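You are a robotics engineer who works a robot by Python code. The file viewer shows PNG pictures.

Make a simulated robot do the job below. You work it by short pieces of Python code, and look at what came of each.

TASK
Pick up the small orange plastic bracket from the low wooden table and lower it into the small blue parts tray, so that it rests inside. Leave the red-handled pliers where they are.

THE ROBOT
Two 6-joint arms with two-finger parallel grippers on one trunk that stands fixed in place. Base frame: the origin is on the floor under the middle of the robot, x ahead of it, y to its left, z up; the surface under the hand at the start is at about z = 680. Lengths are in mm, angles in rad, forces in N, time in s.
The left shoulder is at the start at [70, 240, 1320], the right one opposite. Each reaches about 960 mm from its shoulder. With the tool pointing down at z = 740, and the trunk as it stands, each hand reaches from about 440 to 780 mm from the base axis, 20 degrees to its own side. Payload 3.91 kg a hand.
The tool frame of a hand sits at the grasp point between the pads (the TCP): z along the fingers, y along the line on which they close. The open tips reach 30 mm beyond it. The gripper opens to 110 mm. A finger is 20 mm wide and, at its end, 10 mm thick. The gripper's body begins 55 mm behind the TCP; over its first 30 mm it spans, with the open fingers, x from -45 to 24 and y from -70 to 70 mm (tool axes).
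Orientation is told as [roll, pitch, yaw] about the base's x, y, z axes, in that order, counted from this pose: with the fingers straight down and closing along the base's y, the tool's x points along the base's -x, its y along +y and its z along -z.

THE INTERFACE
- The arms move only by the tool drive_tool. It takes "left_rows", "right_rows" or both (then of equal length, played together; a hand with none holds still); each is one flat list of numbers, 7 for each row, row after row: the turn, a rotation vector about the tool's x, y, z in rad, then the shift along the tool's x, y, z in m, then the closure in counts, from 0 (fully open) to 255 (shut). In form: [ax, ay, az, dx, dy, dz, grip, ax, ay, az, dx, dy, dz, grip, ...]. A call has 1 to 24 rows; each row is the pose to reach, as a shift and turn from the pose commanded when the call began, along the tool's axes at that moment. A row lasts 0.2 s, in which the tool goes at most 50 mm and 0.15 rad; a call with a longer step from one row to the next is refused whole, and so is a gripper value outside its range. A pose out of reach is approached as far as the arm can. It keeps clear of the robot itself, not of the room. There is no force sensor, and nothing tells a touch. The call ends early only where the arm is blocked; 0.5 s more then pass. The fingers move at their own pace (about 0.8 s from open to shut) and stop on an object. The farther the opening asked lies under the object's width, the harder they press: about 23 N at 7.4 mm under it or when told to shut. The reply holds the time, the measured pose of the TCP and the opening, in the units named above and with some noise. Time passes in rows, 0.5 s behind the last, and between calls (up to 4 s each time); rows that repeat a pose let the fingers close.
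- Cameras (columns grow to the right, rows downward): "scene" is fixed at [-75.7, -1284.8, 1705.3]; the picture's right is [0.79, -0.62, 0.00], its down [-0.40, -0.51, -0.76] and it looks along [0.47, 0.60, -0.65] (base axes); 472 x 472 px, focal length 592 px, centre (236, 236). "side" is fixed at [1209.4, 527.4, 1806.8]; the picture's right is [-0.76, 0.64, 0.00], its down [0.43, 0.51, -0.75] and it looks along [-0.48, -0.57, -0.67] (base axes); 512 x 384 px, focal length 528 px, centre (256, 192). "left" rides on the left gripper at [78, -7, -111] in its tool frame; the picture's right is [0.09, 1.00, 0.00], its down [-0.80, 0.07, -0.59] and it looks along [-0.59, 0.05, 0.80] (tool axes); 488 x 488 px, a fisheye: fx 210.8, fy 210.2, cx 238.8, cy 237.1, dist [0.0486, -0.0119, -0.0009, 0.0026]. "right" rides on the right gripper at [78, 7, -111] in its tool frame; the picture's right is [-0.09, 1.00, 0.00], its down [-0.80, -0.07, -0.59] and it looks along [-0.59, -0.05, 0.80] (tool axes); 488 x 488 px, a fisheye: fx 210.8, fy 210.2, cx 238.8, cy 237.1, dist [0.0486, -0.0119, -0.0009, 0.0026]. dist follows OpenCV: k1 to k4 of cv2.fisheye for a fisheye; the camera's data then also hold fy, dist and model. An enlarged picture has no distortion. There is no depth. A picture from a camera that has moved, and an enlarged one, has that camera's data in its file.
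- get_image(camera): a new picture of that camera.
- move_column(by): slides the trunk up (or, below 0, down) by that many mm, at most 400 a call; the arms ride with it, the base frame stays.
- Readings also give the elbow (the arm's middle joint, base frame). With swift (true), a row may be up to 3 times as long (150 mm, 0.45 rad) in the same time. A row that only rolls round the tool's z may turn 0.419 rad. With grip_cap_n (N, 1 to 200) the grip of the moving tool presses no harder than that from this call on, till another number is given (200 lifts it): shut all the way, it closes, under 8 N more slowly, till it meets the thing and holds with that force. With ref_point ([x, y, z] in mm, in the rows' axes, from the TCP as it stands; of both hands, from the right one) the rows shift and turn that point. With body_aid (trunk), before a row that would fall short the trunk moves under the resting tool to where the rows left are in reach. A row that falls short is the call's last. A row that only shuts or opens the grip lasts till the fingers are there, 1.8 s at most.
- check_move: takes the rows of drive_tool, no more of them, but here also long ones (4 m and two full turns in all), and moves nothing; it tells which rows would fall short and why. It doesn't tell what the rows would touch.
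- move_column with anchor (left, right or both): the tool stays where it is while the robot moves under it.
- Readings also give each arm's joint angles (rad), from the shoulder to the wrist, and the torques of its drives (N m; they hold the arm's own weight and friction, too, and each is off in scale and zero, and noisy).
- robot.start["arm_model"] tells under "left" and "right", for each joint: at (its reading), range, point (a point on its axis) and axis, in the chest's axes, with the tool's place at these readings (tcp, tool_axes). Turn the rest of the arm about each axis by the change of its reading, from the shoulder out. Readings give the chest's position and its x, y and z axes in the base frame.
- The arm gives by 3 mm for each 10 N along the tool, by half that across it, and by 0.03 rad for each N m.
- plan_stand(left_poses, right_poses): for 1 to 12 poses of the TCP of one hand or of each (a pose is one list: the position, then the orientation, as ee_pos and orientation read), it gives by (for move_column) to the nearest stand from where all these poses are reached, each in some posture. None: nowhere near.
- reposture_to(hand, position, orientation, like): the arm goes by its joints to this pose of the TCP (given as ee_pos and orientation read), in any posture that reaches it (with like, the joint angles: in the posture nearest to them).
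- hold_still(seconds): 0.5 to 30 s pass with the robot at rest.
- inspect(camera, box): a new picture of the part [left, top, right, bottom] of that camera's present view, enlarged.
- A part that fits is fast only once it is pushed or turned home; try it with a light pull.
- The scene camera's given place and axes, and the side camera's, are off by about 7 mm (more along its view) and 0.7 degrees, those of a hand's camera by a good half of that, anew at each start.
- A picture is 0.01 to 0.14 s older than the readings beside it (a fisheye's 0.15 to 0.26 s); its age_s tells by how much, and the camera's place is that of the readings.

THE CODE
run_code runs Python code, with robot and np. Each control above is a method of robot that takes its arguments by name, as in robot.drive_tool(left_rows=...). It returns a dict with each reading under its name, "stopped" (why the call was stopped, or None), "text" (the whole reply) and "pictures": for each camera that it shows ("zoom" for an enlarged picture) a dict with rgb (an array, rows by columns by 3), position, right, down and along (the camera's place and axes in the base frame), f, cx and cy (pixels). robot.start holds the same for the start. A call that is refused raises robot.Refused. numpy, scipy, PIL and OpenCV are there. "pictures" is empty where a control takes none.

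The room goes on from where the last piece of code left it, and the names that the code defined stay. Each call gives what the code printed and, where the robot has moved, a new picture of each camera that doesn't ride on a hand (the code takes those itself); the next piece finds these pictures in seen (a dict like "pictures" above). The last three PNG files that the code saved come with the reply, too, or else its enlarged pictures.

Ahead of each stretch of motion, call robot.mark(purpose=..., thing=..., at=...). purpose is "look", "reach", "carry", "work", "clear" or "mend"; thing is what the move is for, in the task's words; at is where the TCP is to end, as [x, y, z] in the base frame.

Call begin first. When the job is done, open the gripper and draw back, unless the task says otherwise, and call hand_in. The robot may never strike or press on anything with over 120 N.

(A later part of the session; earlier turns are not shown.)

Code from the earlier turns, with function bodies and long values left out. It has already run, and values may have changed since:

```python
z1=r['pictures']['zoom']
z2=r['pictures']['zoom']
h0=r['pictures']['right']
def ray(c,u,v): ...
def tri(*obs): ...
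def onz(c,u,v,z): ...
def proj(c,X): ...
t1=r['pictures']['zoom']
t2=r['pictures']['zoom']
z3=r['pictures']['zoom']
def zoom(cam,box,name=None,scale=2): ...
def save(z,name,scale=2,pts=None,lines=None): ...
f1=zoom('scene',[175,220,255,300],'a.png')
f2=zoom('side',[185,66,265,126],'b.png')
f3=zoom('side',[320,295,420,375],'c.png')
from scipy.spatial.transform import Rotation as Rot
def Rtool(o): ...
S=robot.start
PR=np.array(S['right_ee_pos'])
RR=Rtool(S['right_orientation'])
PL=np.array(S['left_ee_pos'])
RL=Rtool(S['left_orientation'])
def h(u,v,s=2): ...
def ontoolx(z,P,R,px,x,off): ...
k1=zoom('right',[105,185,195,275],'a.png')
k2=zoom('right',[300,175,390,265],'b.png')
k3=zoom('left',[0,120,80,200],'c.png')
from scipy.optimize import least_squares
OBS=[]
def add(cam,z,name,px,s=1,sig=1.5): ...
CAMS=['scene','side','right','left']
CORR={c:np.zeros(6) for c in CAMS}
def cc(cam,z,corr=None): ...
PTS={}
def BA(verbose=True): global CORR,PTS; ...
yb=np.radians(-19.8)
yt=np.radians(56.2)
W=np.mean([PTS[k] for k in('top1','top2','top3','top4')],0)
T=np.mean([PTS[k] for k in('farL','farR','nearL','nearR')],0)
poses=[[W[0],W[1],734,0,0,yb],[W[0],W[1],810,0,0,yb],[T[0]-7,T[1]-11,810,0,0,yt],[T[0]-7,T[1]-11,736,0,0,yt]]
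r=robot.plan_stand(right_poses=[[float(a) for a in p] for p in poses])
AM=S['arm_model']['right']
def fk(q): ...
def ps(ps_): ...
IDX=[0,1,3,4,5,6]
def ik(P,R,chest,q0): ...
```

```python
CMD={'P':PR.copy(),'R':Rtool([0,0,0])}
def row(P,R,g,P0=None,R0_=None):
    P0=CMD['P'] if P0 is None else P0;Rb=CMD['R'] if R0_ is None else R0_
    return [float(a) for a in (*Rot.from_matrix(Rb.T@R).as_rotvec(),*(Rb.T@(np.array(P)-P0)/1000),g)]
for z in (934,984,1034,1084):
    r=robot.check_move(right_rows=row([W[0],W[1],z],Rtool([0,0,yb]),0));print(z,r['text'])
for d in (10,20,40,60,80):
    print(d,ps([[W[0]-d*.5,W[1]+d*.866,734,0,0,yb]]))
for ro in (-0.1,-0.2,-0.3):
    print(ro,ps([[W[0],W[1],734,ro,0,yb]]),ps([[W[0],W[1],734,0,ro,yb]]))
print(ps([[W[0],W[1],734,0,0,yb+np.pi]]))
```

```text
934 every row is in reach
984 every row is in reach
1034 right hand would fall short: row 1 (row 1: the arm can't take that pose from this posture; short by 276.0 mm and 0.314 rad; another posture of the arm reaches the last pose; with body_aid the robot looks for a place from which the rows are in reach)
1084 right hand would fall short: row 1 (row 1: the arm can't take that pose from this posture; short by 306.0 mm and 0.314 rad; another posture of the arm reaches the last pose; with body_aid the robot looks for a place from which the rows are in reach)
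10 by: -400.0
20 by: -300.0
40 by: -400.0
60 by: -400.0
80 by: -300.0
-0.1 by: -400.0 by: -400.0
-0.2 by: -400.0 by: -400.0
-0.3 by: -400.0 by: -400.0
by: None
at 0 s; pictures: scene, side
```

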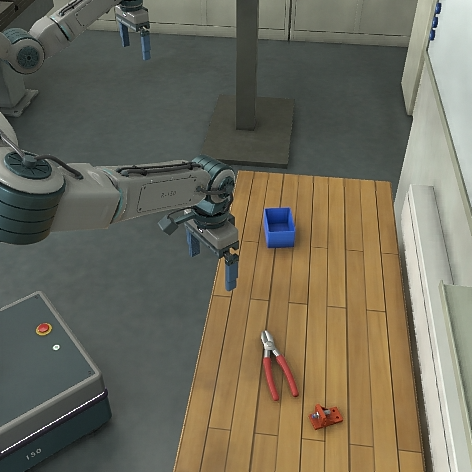

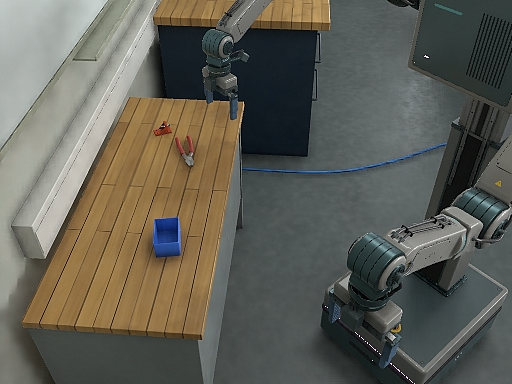

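```python
def G(gap): return float(np.clip(round(255*(1-gap/110)),0,255))
def ease(n,k=0.3):
    t=(np.arange(n)+.5)/n;v=np.minimum(1,np.minimum(t,1-t)/k);s=np.cumsum(v);return s/s[-1]
def bez(Ps,t):
    Ps=[np.array(p,float) for p in Ps]
    while len(Ps)>1: Ps=[a*(1-t)+b*t for a,b in zip(Ps[:-1],Ps[1:])]
    return Ps[0]
def path(Ps,y0,y1,g0,g1,n):
    tt=np.linspace(0,1,400);C=np.array([bez(Ps,t) for t in tt]);L=np.r_[0,np.cumsum(np.linalg.norm(np.diff(C,axis=0),axis=1))]
    return [(bez(Ps,np.interp(s*L[-1],L,tt)),y0+(y1-y0)*s,round(g0+(g1-g0)*s)) for s in ease(n)]
def rows(wp): return [a for P,y,g in wp for a in row(P,Rtool([0,0,y]),float(g))]
BY=-220
A=np.array([W[0],W[1],1005.])
wp1=path([PR,[PR[0]*.4+W[0]*.6,PR[1]*.4+W[1]*.6,950],A],0,yb,0,G(56),10)
print(robot.check_move(right_rows=rows(wp1))['text'])
q=np.array(AM['at']);ch=np.array(S['chest position'])
for P,y,g in wp1:
    q,e=ik(P,Rtool([0,0,y]),ch,q);print(P.round(0),q.round(2),round(e,1))
later=[(A,yb,128),(np.array([W[0],W[1],734-BY]),yb,128),(np.array([W[0],W[1],790-BY]),yb,128),(np.array([588,-655,812-BY]),(yb+yt)/2,128),(np.array([730,-428,812-BY]),yt,128),(np.array([730,-428,736-BY]),yt,128),(np.array([730,-428,830-BY]),yt,128)]
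print(robot.check_move(right_rows=rows(wp1+later[1:]))['text'])
for P,y,g in later:
    q,e=ik(P,Rtool([0,0,y]),ch,q);print(P.round(0),q.round(2),round(e,1))
sc=S['pictures']['scene'];sd=S['pictures']['side']
print([onz(cc('scene',sc),*p,679) for p in [(237,171),(390,181),(173,471),(424,471)]],[onz(cc('side',sd),*p,679) for p in [(129,97),(243,101),(201,335),(23,322)]])
```

```text
every row is in reach
[ 396. -605.  925.] [-0.37  1.37  0.    1.73  1.31 -1.24  0.17] 0.0
[ 399. -626.  928.] [-0.36  1.38  0.    1.68  1.35 -1.23  0.14] 0.0
[ 404. -661.  935.] [-0.32  1.38  0.    1.58  1.38 -1.25  0.08] 0.0
[ 411. -702.  944.] [-0.22  1.34  0.    1.45  1.37 -1.32 -0.  ] 0.0
[ 417. -744.  954.] [-0.09  1.29  0.    1.31  1.32 -1.42 -0.09] 0.0
[ 424. -784.  966.] [ 0.08  1.23  0.    1.14  1.22 -1.51 -0.18] 0.0
[ 430. -824.  980.] [ 0.29  1.17  0.    0.96  1.08 -1.59 -0.29] 0.0
[ 435. -857.  993.] [ 0.5   1.12  0.    0.76  0.91 -1.63 -0.4 ] 0.0
[ 438. -876. 1002.] [ 0.67  1.09  0.    0.61  0.77 -1.63 -0.48] 0.0
[ 439. -883. 1005.] [ 0.73  1.08  0.    0.55  0.72 -1.63 -0.51] 0.0
every row is in reach
[ 439. -883. 1005.] [ 0.73  1.08  0.    0.55  0.72 -1.63 -0.51] 0.0
[ 439. -883.  954.] [ 0.76  1.03  0.    0.41  0.67 -1.51 -0.56] 0.0
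[ 439. -883. 1010.] [ 0.73  1.09  0.    0.56  0.72 -1.64 -0.5 ] 0.0
[ 588 -655 1032] [ 0.69  0.79  0.    1.13  0.63 -1.93 -0.65] 0.0
[ 730 -428 1032] [ 0.93  0.31  0.    1.01  0.2  -1.96 -1.16] 0.0
[ 730 -428  956] [ 0.87  0.29  0.    0.91  0.19 -1.8  -1.16] 0.0
[ 730 -428 1050] [ 0.95  0.31  0.    1.02  0.2  -1.99 -1.16] 0.0
[array([ 833.4, -113.3,  679. ]), array([1162. , -430.8,  679. ]), array([ 157.7, -794.6,  679. ]), array([  518.8, -1073.1,   679. ])] [array([  423.8, -1175.1,   679. ]), array([  98. , -860.4,  679. ]), array([ 842.6, -112.7,  679. ]), array([1159. , -430.1,  679. ])]
at 0 s; pictures: scene, side
```

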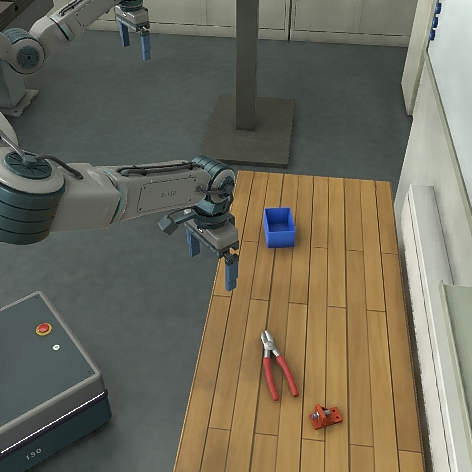

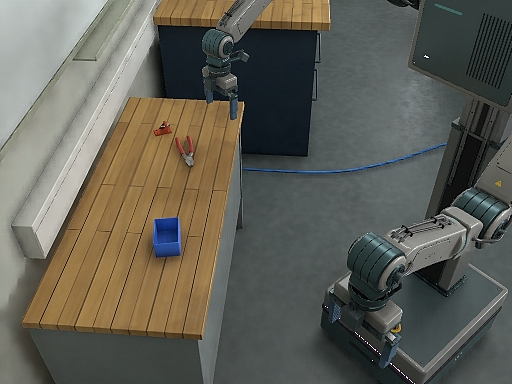

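```python
def go(wp,**kw):
    r=robot.drive_tool(right_rows=rows(wp),**kw);CMD['P']=np.array(wp[-1][0],float);CMD['R']=Rtool([0,0,wp[-1][1]]);show(r);return r
def show(r): print(r['stopped'],{k:r[k] for k in r if k.startswith('right') or k in('t','chest position','left_ee_pos')})
def zat(cam,X,half,name=None,scale=2,base=None):
    b=base or robot.get_image(camera=cam)['pictures'][cam];p=proj(cc(cam,b),X);H,Wd=b['rgb'].shape[:2]
    hw=half*Wd/H;l=int(np.clip(p[0]-hw,0,Wd-2*hw));t=int(np.clip(p[1]-half,0,H-2*half))
    return zoom(cam,[l,t,l+2*hw,t+2*half],name,scale)
robot.mark(purpose='reach',thing='small orange plastic bracket',at=[float(W[0]),float(W[1]),734.])
r1=go(wp1)
m1=zat('right',[448,-886,695],40,'a.png')
if r1['stopped'] is None and np.linalg.norm(np.array(r1['right_ee_pos'])-A)<8:
    r2=robot.move_column(by=BY);show(r2);CMD['P']=CMD['P']+[0,0,BY]
    r=robot.get_image(camera='right');h2=r['pictures']['right'];save(h2,'b.png')
    m2=zat('right',[448,-886,695],50,'c.png',base=h2)
```

```text
None {'t': 3.1, 'left_ee_pos': [724.0, 238.6, 990.0], 'right_ee_pos': [437.8, -883.7, 1004.5], 'right_orientation': [0.0, 0.001, -0.346], 'right_finger_gap': 56.2, 'right_joint angles': [0.686, 1.103, 0.0, 0.597, 0.766, -1.635, -0.485], 'right_joint torques': [10.51, 22.89, 0.32, 4.87, -0.07, -0.05, -0.03], 'right_elbow': [203.2, -605.4, 1189.5], "right joints allow a turn about the tool's z of": [3.491, -2.443], 'chest position': [2.7, -3.1, 1318.1]}
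None {'t': 6.2, 'left_ee_pos': [722.5, 238.5, 772.1], 'right_ee_pos': [438.5, -883.5, 786.9], 'right_orientation': [0.001, 0.003, -0.346], 'right_finger_gap': 56.2, 'right_joint angles': [0.691, 1.101, 0.0, 0.592, 0.759, -1.635, -0.489], 'right_joint torques': [11.33, 22.55, 0.4, 4.4, -0.18, -0.08, -0.13], 'right_elbow': [207.4, -607.1, 971.5], 'chest position': [3.9, -2.9, 1102.0]}
at 6 s; pictures: scene, side, a.png, b.png, c.png
```

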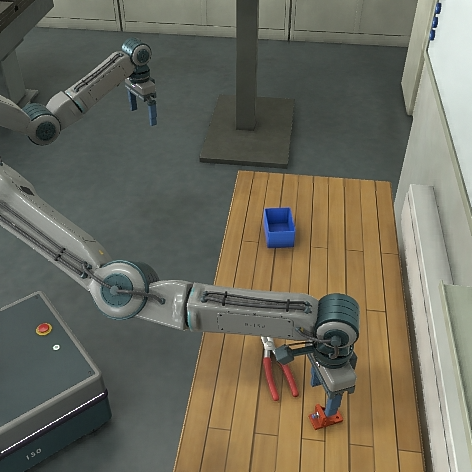

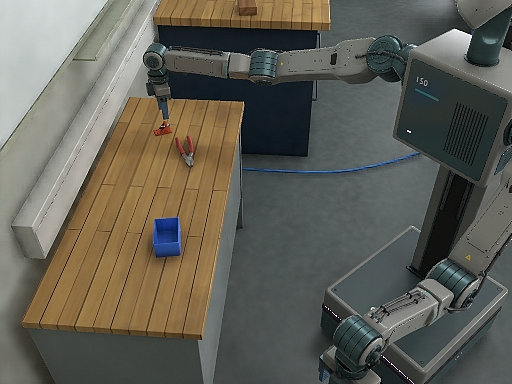

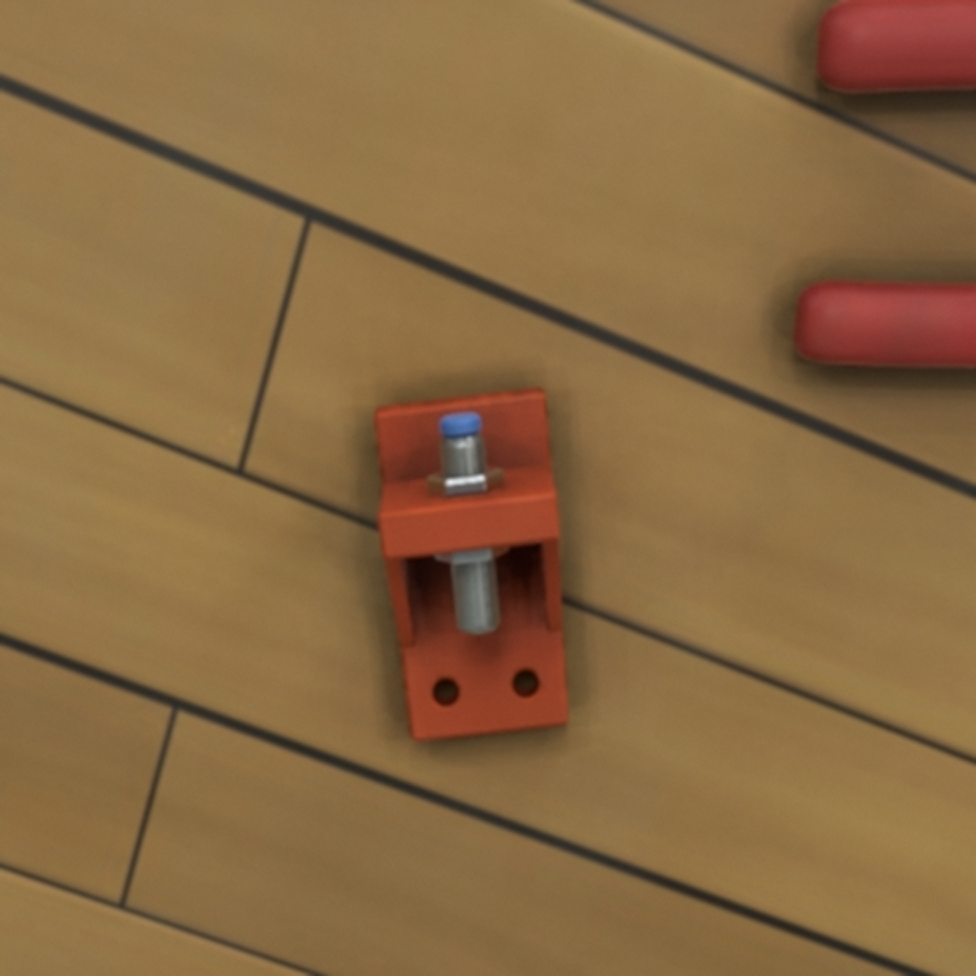

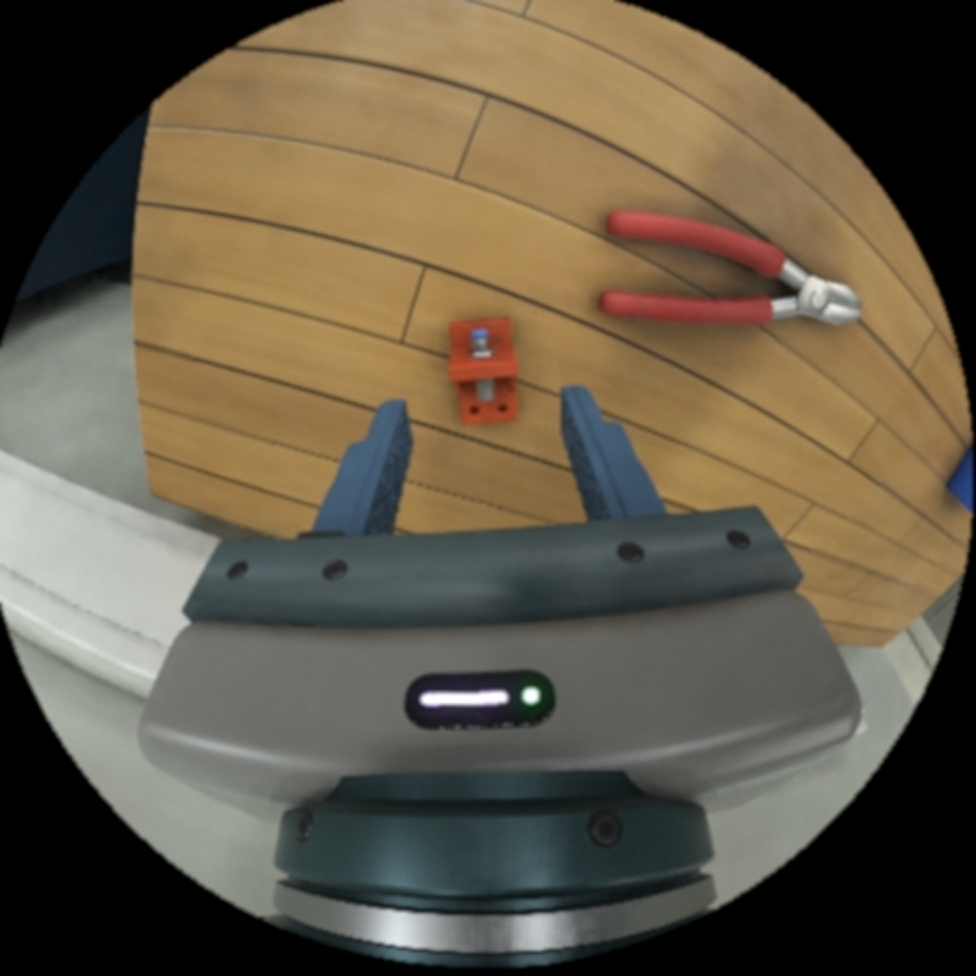

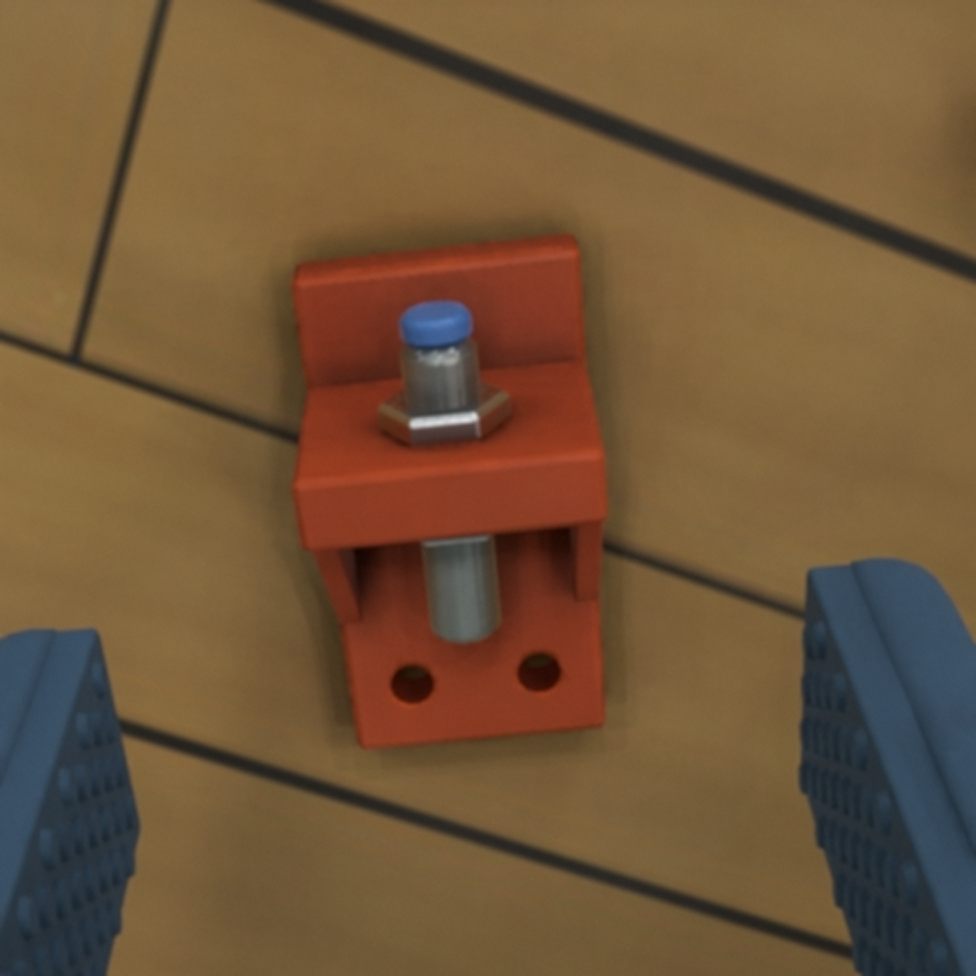

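```python
n1=zat('scene',[442,-884,740],40,'a.png');n2=zat('side',[442,-884,740],32,'b.png')
rr=robot.get_image(camera='right');print(rr.keys())
m3=zat('right',[448,-886,695],50,'c.png');print(m2['position'],m3['position'],m2['cx'],m3['cx'],m2['cy'],m3['cy'])
```

```text
dict_keys(['stopped', 'text', 'taken', 'pictures'])
[ 367.  -851.   896.5] [ 367.  -851.   896.5] 212.6 212.6 483.9 483.9
at 6 s; pictures: a.png, b.png, c.png
```

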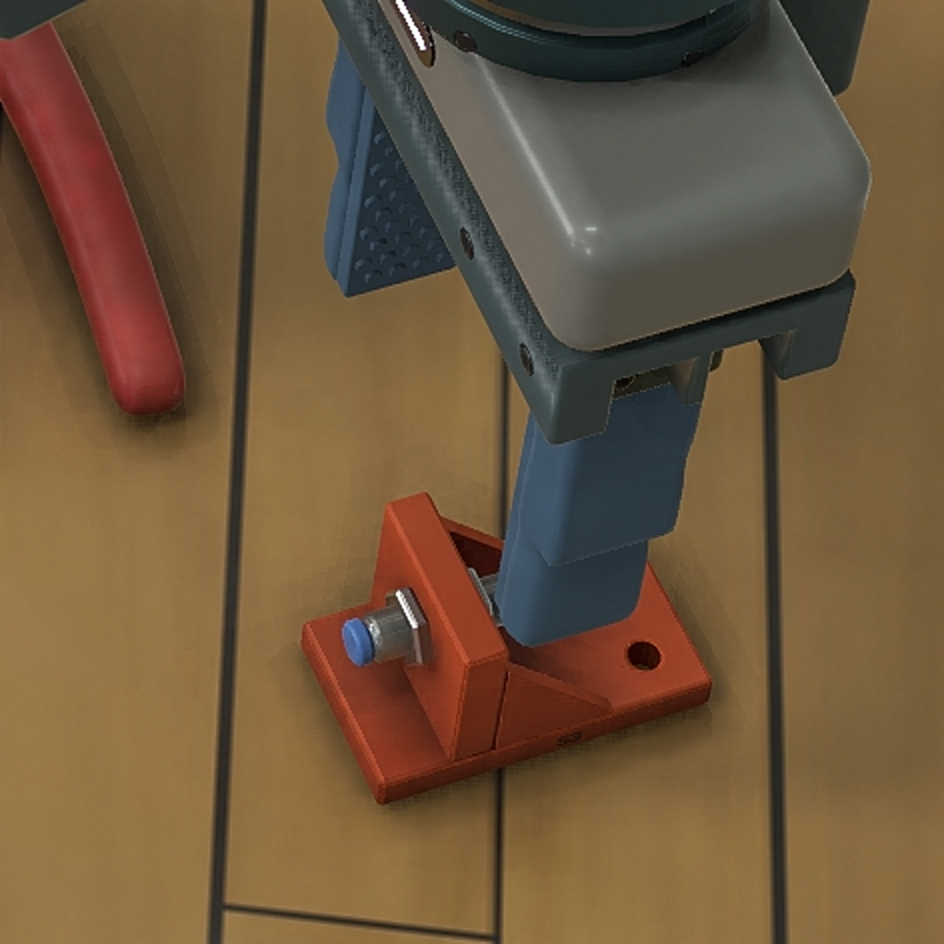

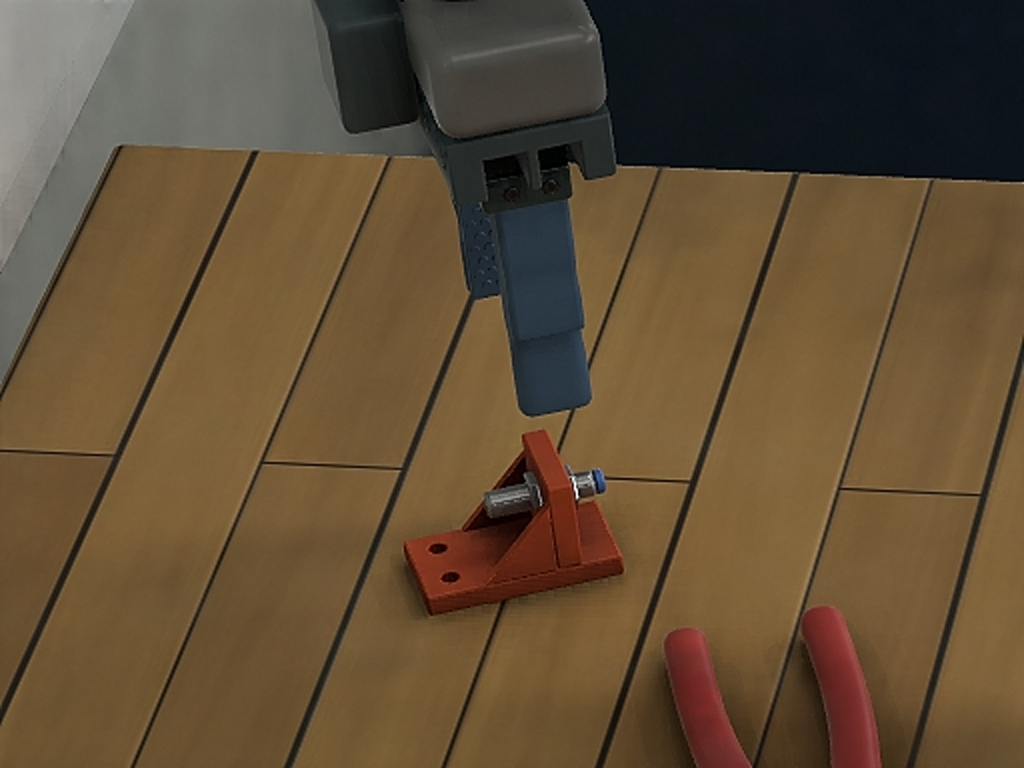

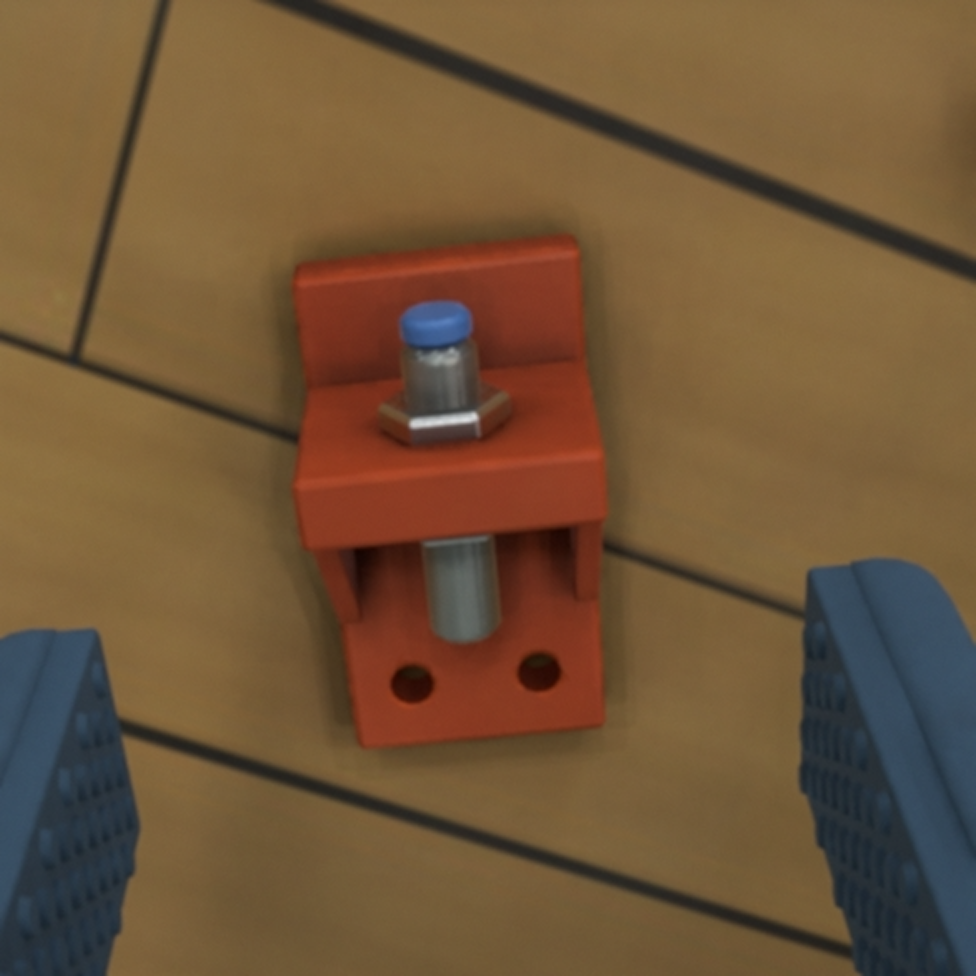

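```python
P2=np.array(r2['right_ee_pos']);R2=Rtool(r2['right_orientation']);hg=56.2/2
for cam,z,t,px in [('scene',n1,(10,hg,30),(347,296)),('side',n2,(-10,-hg,30),(476,298)),('right',m2,(10,-hg,30),(96,629)),('right',m2,(10,hg,30),(808,570)),('right',m2,(-10,-hg,30),(139,828)),('right',m2,(-10,hg,30),(800,778))]:
    add(cam,z,P2+R2@np.array(t),px,2,1.5)
D={'hole1':[(526,683),(539,672),None,(450,577)],'hole2':[(446,691),(412,684),(644,655),(438,548)],'c1':[(568,724),(604,724),None,None],'c2':[(413,739),(361,747),(711,682),(404,543)],
 'c3':[(545,395),(578,252),(303,626),None],'c4':[(377,411),(297,283),(383,786),None],'top1':[(556,497),(604,453),(388,502),(569,486)],'top2':[(559,536),(605,519),(427,492),(549,490)],'top3':[(388,557),(308,549),(506,653),(523,433)],'top4':[(382,516),(296,484),(470,662),(545,430)],
 's1':[(309,217),None,(219,906),(692,481)],'s2':[(241,471),(76,360),(498,938),None],'s3':[(176,707),None,None,(402,468)],'s6':[(123,905),None,None,(264,463)]}
for n,L in D.items():
    for (cam,z),p in zip((('right',m1),('right',m2),('scene',n1),('side',n2)),L):
        if p: add(cam,z,n,p,2,2.0)
BA()
W=np.mean([PTS[k] for k in('top1','top2','top3','top4')],0)
for k in('top1','top2','top3','top4','c1','c2','c3','c4','hole1','hole2','blue'): print(k,(R2.T@(PTS[k]-P2)).round(1))
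print(W,R2.T@(W-P2),CMD['P'])
```

```text
scene [-3.4 -1.9 -5.5] [-0.39 -0.29 -0.29]
side [-2.4 -0.6  5.1] [-0.37  0.25  0.13]
right [-2.3  4.2  1.1] [ 0.53 -0.22  0.1 ]
left [ 1.  -0.4  6.8] [-0.01  0.34  0.07]
  res right [ 384.45478048 -653.22977229  893.72019552] [-2.2 -5.6]
  res right [ 384.56544024 -543.23004795  893.94019439] [-17.   -3.1]
  res right [ 404.56534024 -543.25004785  893.88019448] [-17.    1.4]
  res right c3 [-1.4  3.7]
  res side top2 [-0.6 -4.5]
  res scene [ 438.5480231  -853.61523314  756.95824982] [-0.7 -2.9]
  res right [ 419.48834183 -906.48455687  756.90205009] [ 9.2 -1.4]
  res right [ 438.30299287 -913.26727802  756.84205018] [9.1 2.7]
  res right [ 457.36267414 -860.39795429  756.89824991] [-0.3  2.8]
blue [ 423.2 -879.1  701.8]
c1 [ 483.8 -883.6  683.7]
c2 [ 473.7 -913.1  683.7]
c3 [ 428.2 -863.8  682.1]
c4 [ 417.8 -893.6  683.5]
farL [ 736.1 -357.8  732.7]
farR [ 792.6 -396.   732.6]
hole1 [ 473.4 -887.8  684.4]
hole2 [ 468.  -903.   684.3]
nearL [ 681.8 -438.9  732.6]
nearR [ 738.5 -476.9  732.1]
s1 [ 385.  -891.5  677.5]
s2 [ 416.1 -922.3  677.4]
s3 [ 448.9 -955.2  677.5]
s4 [ 678.5 -405.2  677.5]
s5 [ 775.  -502.   677.4]
s6 [ 480.1 -986.3  677.5]
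top1 [ 440.3 -867.8  711.8]
top2 [ 446.  -870.5  712.9]
top3 [ 435.8 -899.9  713.1]
top4 [ 429.4 -897.6  713.1]
top1 [ 3.4 15.4 75.1]
top2 [-2.8 14.7 74. ]
top3 [ -3.2 -16.4  73.8]
top4 [  3.5 -16.4  73.8]
c1 [-43.   15.2 103.1]
c2 [-43.4 -16.  103.1]
c3 [ 16.   15.  104.9]
c4 [ 15.8 -16.7 103.4]
hole1 [-34.6   7.7 102.4]
hole2 [-34.7  -8.5 102.5]
blue [15.7 -1.1 85.2]
[ 437.87810828 -883.91855949  712.75257281] [ 0.22064323 -0.67880927 74.14778105] [ 439.07341287 -882.84918905  785.        ]
at 6 s; pictures: none, as the robot has not moved
```

```python
FT=[(PR,RR),(PL,RL),(P2,R2)]
OB0=list(OBS)
def refit(dy,dz=0,dx=0,verbose=False):
    global OBS
    OBS=[]
    for o in OB0:
        if not isinstance(o[2],str):
            P,R=min(FT,key=lambda f:np.linalg.norm(f[0]-o[2]));t=R.T@(o[2]-P);t=t+[np.sign(t[0])*dx,np.sign(t[1])*dy,dz];o=(o[0],o[1],P+R@t,o[3],o[4])
        OBS.append(o)
    BA(verbose)
    e=[np.linalg.norm(proj(cc(o[0],o[1]),o[2])-o[3]) for o in OBS if not isinstance(o[2],str)]
    W=np.mean([PTS[k] for k in('top1','top2','top3','top4')],0)
    print(dy,dz,dx,'rms',np.sqrt(np.mean(np.square(e))).round(2),'wall in tool',(R2.T@(W-P2)).round(1),'table',PTS['s1'][2].round(1),'rim',PTS['farL'][2].round(1))
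for a in [(0.5,0,0),(0.8,0,0),(1.1,0,0),(0.8,-1,0),(0.8,1,0),(0.8,0,-.4)]: refit(*a)
refit(0.8,0,-.3,True)
```

```text
0.5 0 0 rms 6.6 wall in tool [ 0.5 -0.4 73.5] table 678.3 rim 733.3
0.8 0 0 rms 6.62 wall in tool [ 0.6 -0.2 73.2] table 678.6 rim 733.7
1.1 0 0 rms 6.73 wall in tool [ 0.8 -0.  72.7] table 679.2 rim 734.1
0.8 -1 0 rms 6.62 wall in tool [ 0.6 -0.2 72.1] table 679.7 rim 734.7
0.8 1 0 rms 6.62 wall in tool [ 0.6 -0.2 74.2] table 677.6 rim 732.6
0.8 0 -0.4 rms 6.41 wall in tool [ 0.4 -0.2 73.5] table 678.3 rim 733.4
scene [-2.7 -0.6 -4. ] [-0.31 -0.32 -0.29]
side [-2.7  0.3  7.2] [-0.33  0.25  0.13]
right [-1.9  4.4  0.1] [ 0.52 -0.2   0.07]
left [ 0.9 -0.4  6.4] [-0.01  0.32  0.06]
  res right [ 384.75397418 -654.03007028  893.71769553] [-7.4 -4.3]
  res right [ 404.15387718 -654.04947019  893.65949562] [-7.1 -2.5]
  res right [ 384.86624354 -542.43034995  893.94089438] [-17.3  -1.8]
  res right [ 404.26614654 -542.44974986  893.88269447] [-16.9  -0.9]
  res right c3 [-1.3  3.7]
  res side top2 [-0.5 -4.5]
  res scene [ 439.10155505 -852.96438572  756.95814982] [-0.1 -3.1]
  res right [ 419.49924941 -907.33888593  756.90035009] [2.7 0.1]
blue [ 423.2 -878.6  702.6]
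c1 [ 483.8 -883.   684.5]
c2 [ 473.6 -912.5  684.5]
c3 [ 428.2 -863.2  682.9]
c4 [ 417.7 -893.1  684.4]
farL [ 735.9 -357.5  733.5]
farR [ 792.3 -395.7  733.4]
hole1 [ 473.3 -887.2  685.2]
hole2 [ 468.  -902.4  685.2]
nearL [ 681.6 -438.6  733.4]
nearR [ 738.2 -476.6  732.8]
s1 [ 385.  -890.9  678.4]
s2 [ 416.1 -921.7  678.3]
s3 [ 448.8 -954.6  678.4]
s4 [ 678.3 -405.   678.4]
s5 [ 774.6 -501.6  678.3]
s6 [ 480.1 -985.7  678.4]
top1 [ 440.3 -867.2  712.6]
top2 [ 446.  -869.9  713.7]
top3 [ 435.7 -899.3  713.9]
top4 [ 429.4 -897.1  713.9]
0.8 0 -0.3 rms 6.44 wall in tool [ 0.4 -0.2 73.4] table 678.4 rim 733.5
at 6 s; pictures: none, as the robot has not moved
```

```python
def tcp_from_cam(z,R): return z['position']-R@np.array([78,7,-111.])
PRc=tcp_from_cam(h0,RR);P2c=tcp_from_cam(m2,R2);print(PRc,PR,P2c,P2)
OB1=[]
for o in OB0:
    if not isinstance(o[2],str):
        if np.linalg.norm(o[2]-PR)<100: o=(o[0],o[1],o[2]-PR+PRc,o[3],o[4])
        elif np.linalg.norm(o[2]-P2)<100: o=(o[0],o[1],o[2]-P2+P2c,o[3],o[4])
    OB1.append(o)
OB0=OB1;P2r=P2.copy();P2=P2c;FT=[(PRc,RR),(PL,RL),(P2c,R2)]
for a in [(0.5,0,0),(0.8,0,0),(1.1,0,0),(0.8,-1,0),(0.8,1,0)]: refit(*a)
refit(1.0,0,-.3,True)
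```

```text
[ 393.85979135 -596.75564935  923.15272192] [ 394.6 -598.3  923.8] [ 437.72753696 -883.8204052   785.25955538] [ 438.5 -883.5  786.9]
0.5 0 0 rms 2.83 wall in tool [ 0.3 -0.  73.9] table 676.1 rim 731.6
0.8 0 0 rms 2.54 wall in tool [ 0.5  0.  73.2] table 676.8 rim 732.3
1.1 0 0 rms 2.42 wall in tool [ 0.9  0.1 72.5] table 677.5 rim 733.0
0.8 -1 0 rms 2.55 wall in tool [ 0.6  0.  72.2] table 677.8 rim 733.3
0.8 1 0 rms 2.53 wall in tool [ 0.5  0.  74.3] table 675.7 rim 731.3
scene [-4.  -3.5 -6.7] [-0.46 -0.31 -0.25]
side [-1.6  0.6  9.5] [-0.34  0.23  0.17]
right [-2.3  3.1  1.1] [ 0.54 -0.2   0.07]
left [ 1.  -0.7  6.3] [-0.    0.34  0.12]
  res right c3 [-1.3  3.6]
  res side top2 [-0.6 -4.7]
blue [ 422.2 -878.6  701.4]
c1 [ 482.9 -883.1  683.3]
c2 [ 472.7 -912.6  683.2]
c3 [ 427.3 -863.3  681.7]
c4 [ 416.9 -893.1  683.1]
farL [ 735.1 -357.5  732.7]
farR [ 791.4 -395.7  732.5]
hole1 [ 472.4 -887.3  684. ]
hole2 [ 467.1 -902.6  683.9]
nearL [ 680.9 -438.5  732.6]
nearR [ 737.4 -476.5  732. ]
s1 [ 384.1 -891.   677.2]
s2 [ 415.2 -921.8  677.1]
s3 [ 447.9 -954.7  677.1]
s4 [ 677.4 -405.   677.2]
s5 [ 773.8 -501.7  677.1]
s6 [ 479.2 -985.7  677.1]
top1 [ 439.4 -867.3  711.5]
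top2 [ 445.  -870.   712.6]
top3 [ 434.9 -899.3  712.7]
top4 [ 428.5 -897.1  712.7]
1.0 0 -0.3 rms 1.89 wall in tool [ 0.6  0.  72.9] table 677.2 rim 732.7
at 6 s; pictures: none, as the robot has not moved
```

```python
Pg=CMD['P']+Rtool([0,0,yb])@np.array([-1.2,0,52.0]);print(Pg)
robot.mark(purpose='reach',thing='small orange plastic bracket',at=[float(a) for a in Pg])
r3=go(path([CMD['P'],Pg],yb,yb,G(56),G(44),5))
m4=zat('right',W+[5,-2,-10],50,'c.png');n3=zat('scene',W+[5,-2,0],40,'a.png');n4=zat('side',W+[5,-2,0],32,'b.png')
R3=Rtool(r3['right_orientation']);P3=tcp_from_cam(m4,R3);print(P3,R3.T@(W-P3))
```

```text
[ 440.20246979 -883.25567456  733.        ]
None {'t': 9.2, 'left_ee_pos': [724.2, 238.5, 771.2], 'right_ee_pos': [437.2, -880.7, 734.1], 'right_orientation': [0.003, 0.001, -0.345], 'right_finger_gap': 43.8, 'right_joint angles': [0.689, 1.051, 0.0, 0.489, 0.738, -1.532, -0.529], 'right_joint torques': [10.8, 22.66, 0.41, 5.08, -0.04, -0.24, -0.03], 'right_elbow': [215.5, -591.9, 954.5], "right joints allow a turn about the tool's z of": [3.491, -2.443], 'chest position': [3.4, -2.7, 1102.0]}
[ 437.44462319 -880.11590175  733.80155505] [-1.71503652 -3.49511093 21.03688708]
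at 9 s; pictures: scene, side, c.png, a.png, b.png
```

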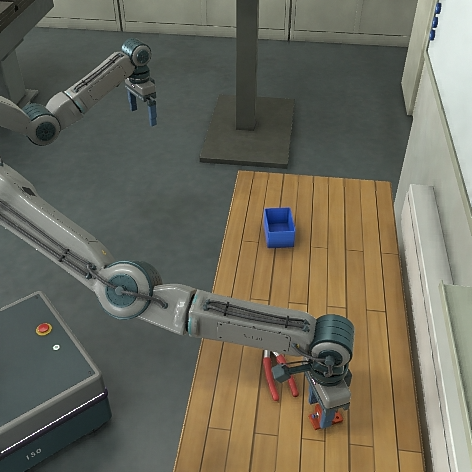

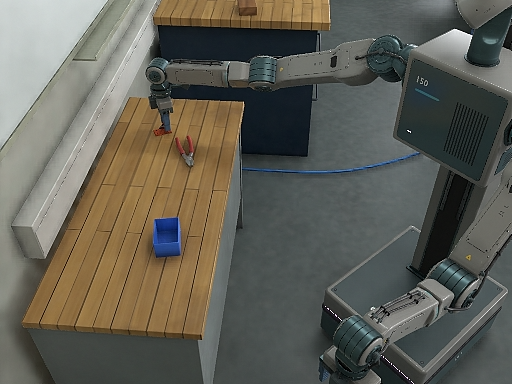

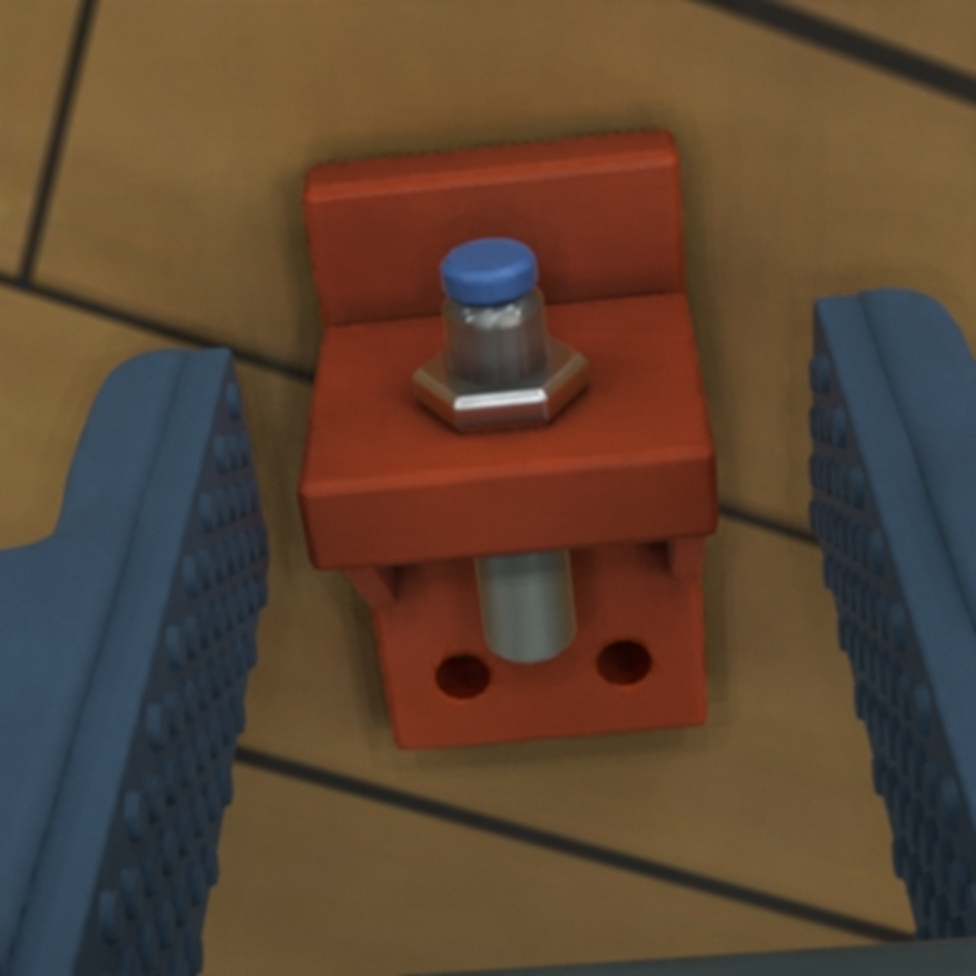

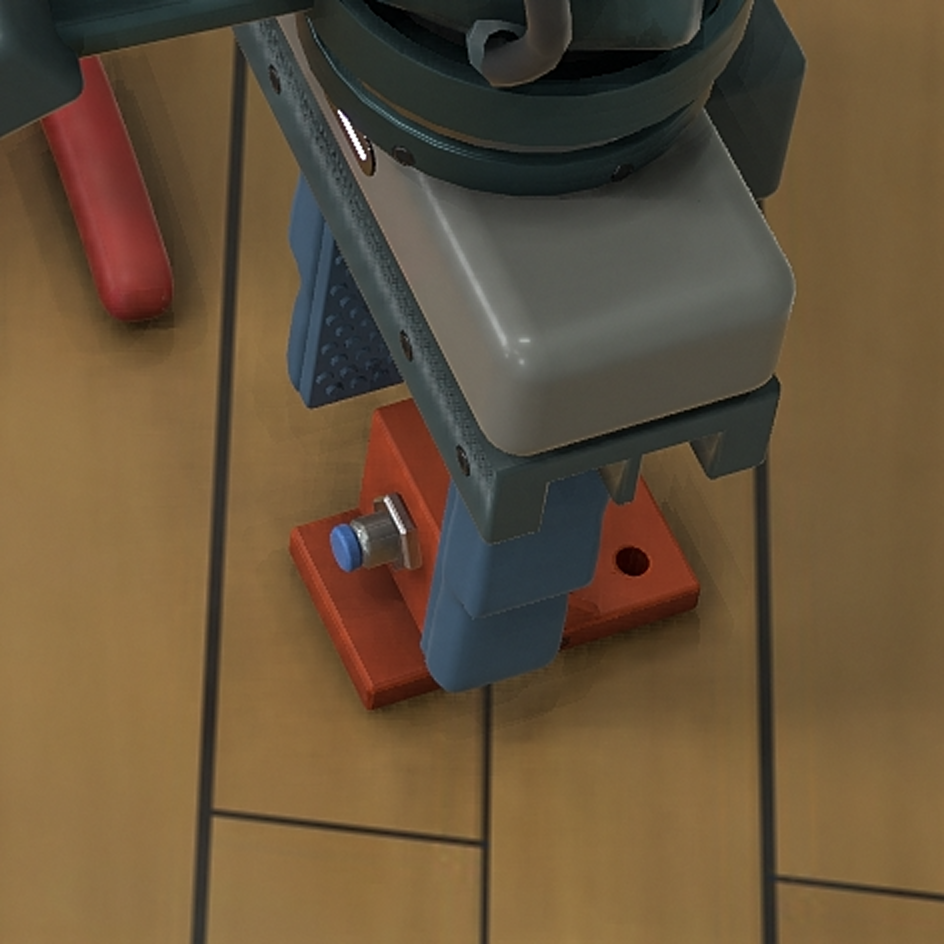

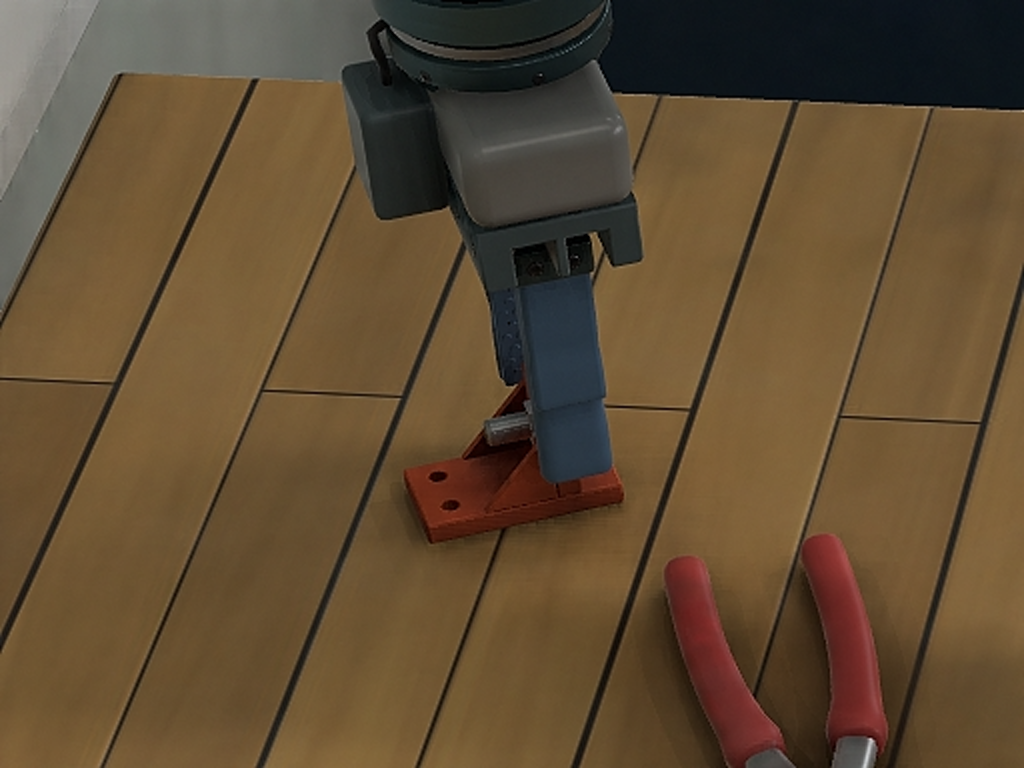

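```python
def handpose(z,R,obs,extra=[]):
    # solve the tool's shift from known points seen by the hand camera (and pad corners seen by the fixed cameras)
    c0=cc('right',z);P0=tcp_from_cam(z,R)
    def res(x):
        Rx=Rot.from_rotvec(x[3:]).as_matrix();c=dict(c0);c['position']=P0+x[:3]+Rx@(c0['position']-P0)
        for k in('right','down','along'): c[k]=Rx@c0[k]
        r=[(proj(c,PTS[n])-h(*p))/1.5 for n,p in obs]+[(proj(cc(cam,zz),P0+x[:3]+Rx@R@np.array(t))-h(*p))/1.0 for cam,zz,t,p in extra]
        return np.concatenate(r+[x[3:]/0.003,x[:3]/3])
    s=least_squares(res,np.zeros(6),x_scale=[1,1,1,.003,.003,.003]);print(s.x.round(3),np.abs(s.fun).max().round(1))
    return P0+s.x[:3],Rot.from_rotvec(s.x[3:]).as_matrix()@R
Pp,Rp=handpose(m4,R3,[('hole1',(624,662)),('hole2',(463,677)),('c1',(705,721)),('c2',(400,748)),('c4',(309,203)),('top1',(712,452)),('top2',(716,531)),('top3',(316,569)),('top4',(301,495)),('s2',(25,284))],[('scene',n3,(9.7,22.9,30),(310,408))])
print(Pp,Rp.T@(W-Pp))
c=cc('right',m4)
for t,p in [((9.7,22.9,30),(815,301)),((9.7,-22.9,30),(230,348))]: print(proj(c,P3+R3@np.array(t))-h(*p))
```

```text
[-1.123e+00 -1.414e+00 -1.367e+00 -1.000e-03  0.000e+00 -3.000e-03] 1.8
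[ 436.3212559  -881.529792    732.43480908] [-2.30179944 -1.76240365 19.67526561]
[-1.85555591 -0.24944737]
[0.15497847 1.22488684]
at 9 s; pictures: none, as the robot has not moved
```

```python
Pg2=CMD['P']+Rtool([0,0,yb])@np.array([-0.8,-1.5,0])
r4=go([(Pg2,yb,G(36)),(Pg2,yb,255)])
m5=zat('right',W+[5,-2,-10],50,'c.png');n5=zat('scene',W+[5,-2,0],40,'a.png')
```

```text
None {'t': 10.5, 'left_ee_pos': [724.3, 238.6, 770.9], 'right_ee_pos': [437.5, -882.2, 733.7], 'right_orientation': [0.002, 0.004, -0.342], 'right_finger_gap': 31.4, 'right_joint angles': [0.712, 1.049, 0.0, 0.464, 0.717, -1.525, -0.543], 'right_joint torques': [10.85, 22.1, 0.51, 4.45, -0.05, -0.11, -0.11], 'right_elbow': [220.4, -596.6, 961.0], "right joints allow a turn about the tool's z of": [3.491, -2.443], 'chest position': [3.6, -2.6, 1102.0]}
at 11 s; pictures: scene, side, c.png, a.png
```

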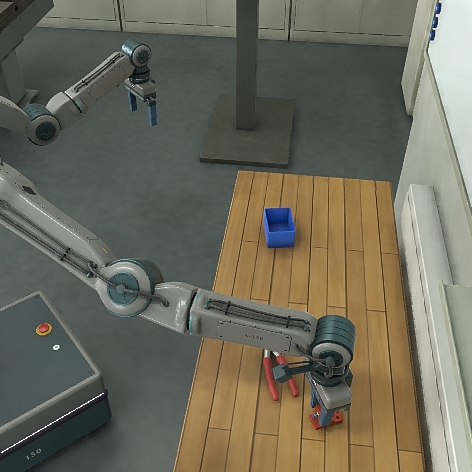

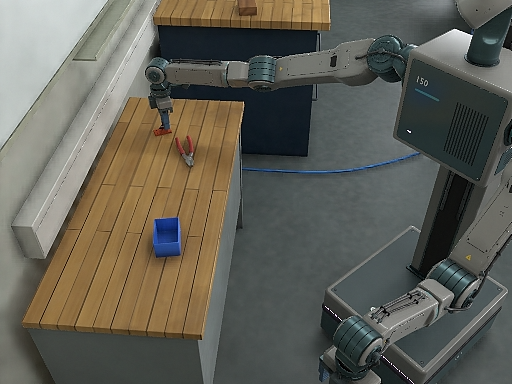

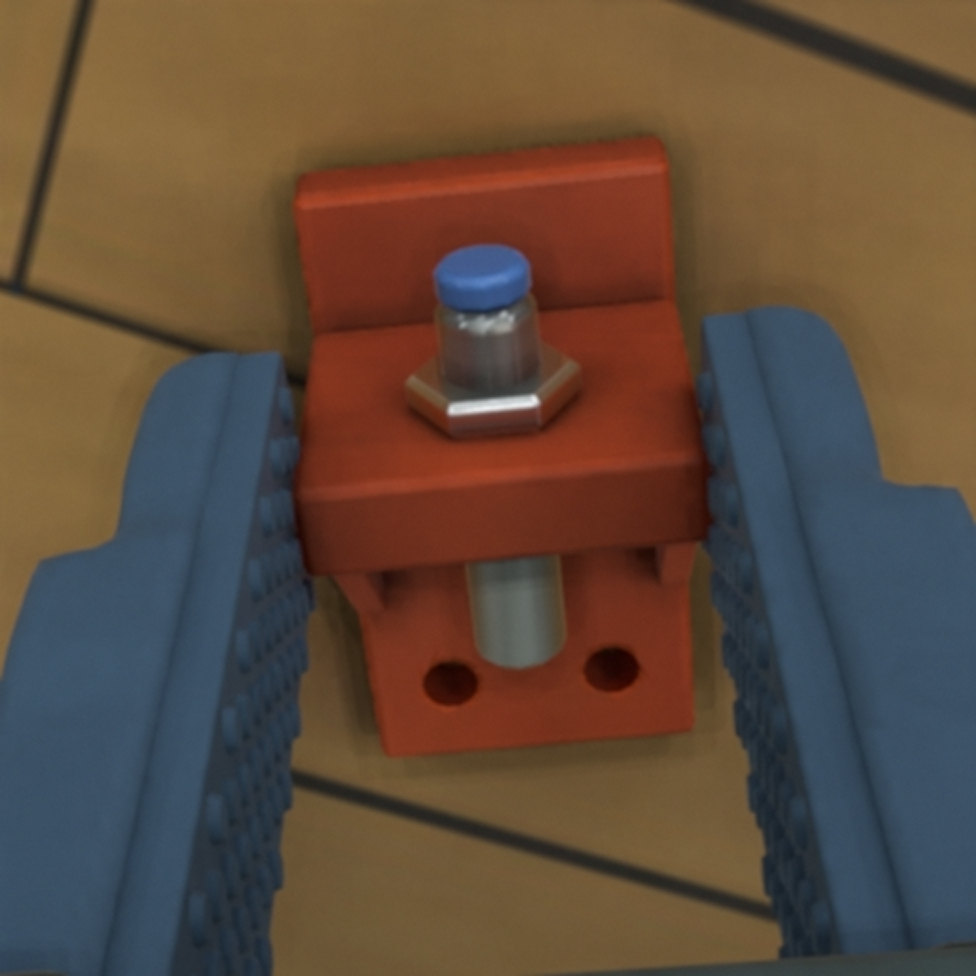

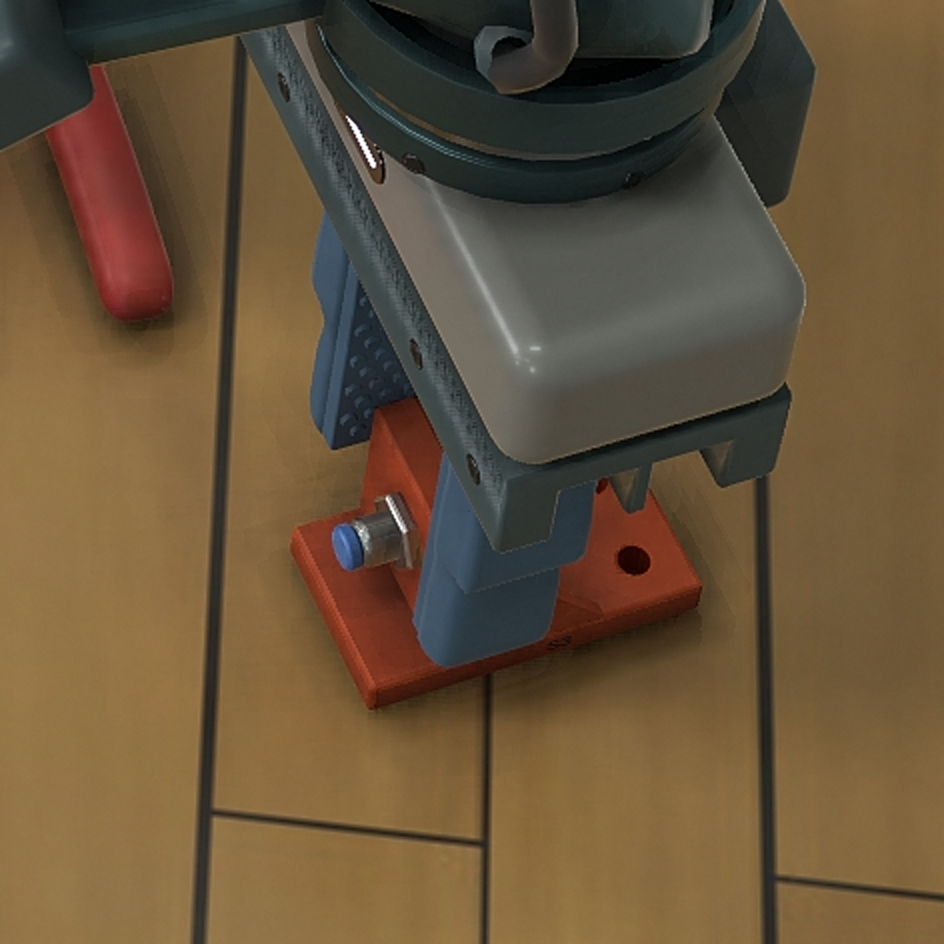

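```python
T=np.mean([PTS[k] for k in('farL','farR','nearL','nearR')],0)
ul=np.array([np.cos(yt),np.sin(yt),0]);us=np.array([-np.sin(yt),np.cos(yt),0])
Pa=T-15.5*ul;Pa[2]=803.;print(T,Pa)
P0=CMD['P'].copy()
ctrl=[P0,P0+[0,0,75],P0+[5,10,100],[560,-690,815],Pa+[-25,-40,12],Pa]
wp=path(ctrl,yb,yt,255,255,22)
for P,y,g in wp: print(P.round(0),round(y,2),end=' | ')
ck=robot.check_move(right_rows=rows(wp))['text'];print(ck)
if 'every row is in reach' in ck:
    robot.mark(purpose='carry',thing='small orange plastic bracket into the small blue parts tray',at=[float(Pa[0]),float(Pa[1]),736.])
    r5=go(wp)
    h6=robot.get_image(camera='right')['pictures']['right']
    m6=zat('right',T+[0,0,0],95,'c.png',base=h6);n6=zat('scene',T+[0,0,15],40,'a.png');n7=zat('side',T+[0,0,15],40,'b.png')
```

```text
[ 736.19302426 -417.0535548   732.44177841] [ 727.57044222 -429.93381408  803.        ]
[ 440. -885.  736.] -0.34 | [ 441. -885.  745.] -0.32 | [ 441. -884.  759.] -0.29 | [ 444. -878.  778.] -0.24 | [ 454. -862.  795.] -0.18 | [ 470. -837.  806.] -0.11 | [ 489. -806.  812.] -0.03 | [ 509. -773.  815.] 0.06 | [ 530. -741.  817.] 0.15 | [ 550. -709.  817.] 0.23 | [ 570. -677.  817.] 0.32 | [ 591. -645.  816.] 0.4 | [ 611. -613.  815.] 0.49 | [ 631. -581.  814.] 0.58 | [ 652. -549.  813.] 0.66 | [ 672. -517.  811.] 0.75 | [ 689. -490.  810.] 0.82 | [ 703. -469.  808.] 0.88 | [ 714. -452.  807.] 0.92 | [ 722. -440.  805.] 0.95 | [ 726. -432.  804.] 0.97 | [ 728. -430.  803.] 0.98 | right hand would fall short: row 16 (row 16: joint 5 at its end (1 is at the shoulder); short by 25.0 mm and 0.052 rad; another posture of the arm reaches the last pose; with body_aid the robot looks for a place from which the rows are in reach)
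at 11 s; pictures: scene, side
```

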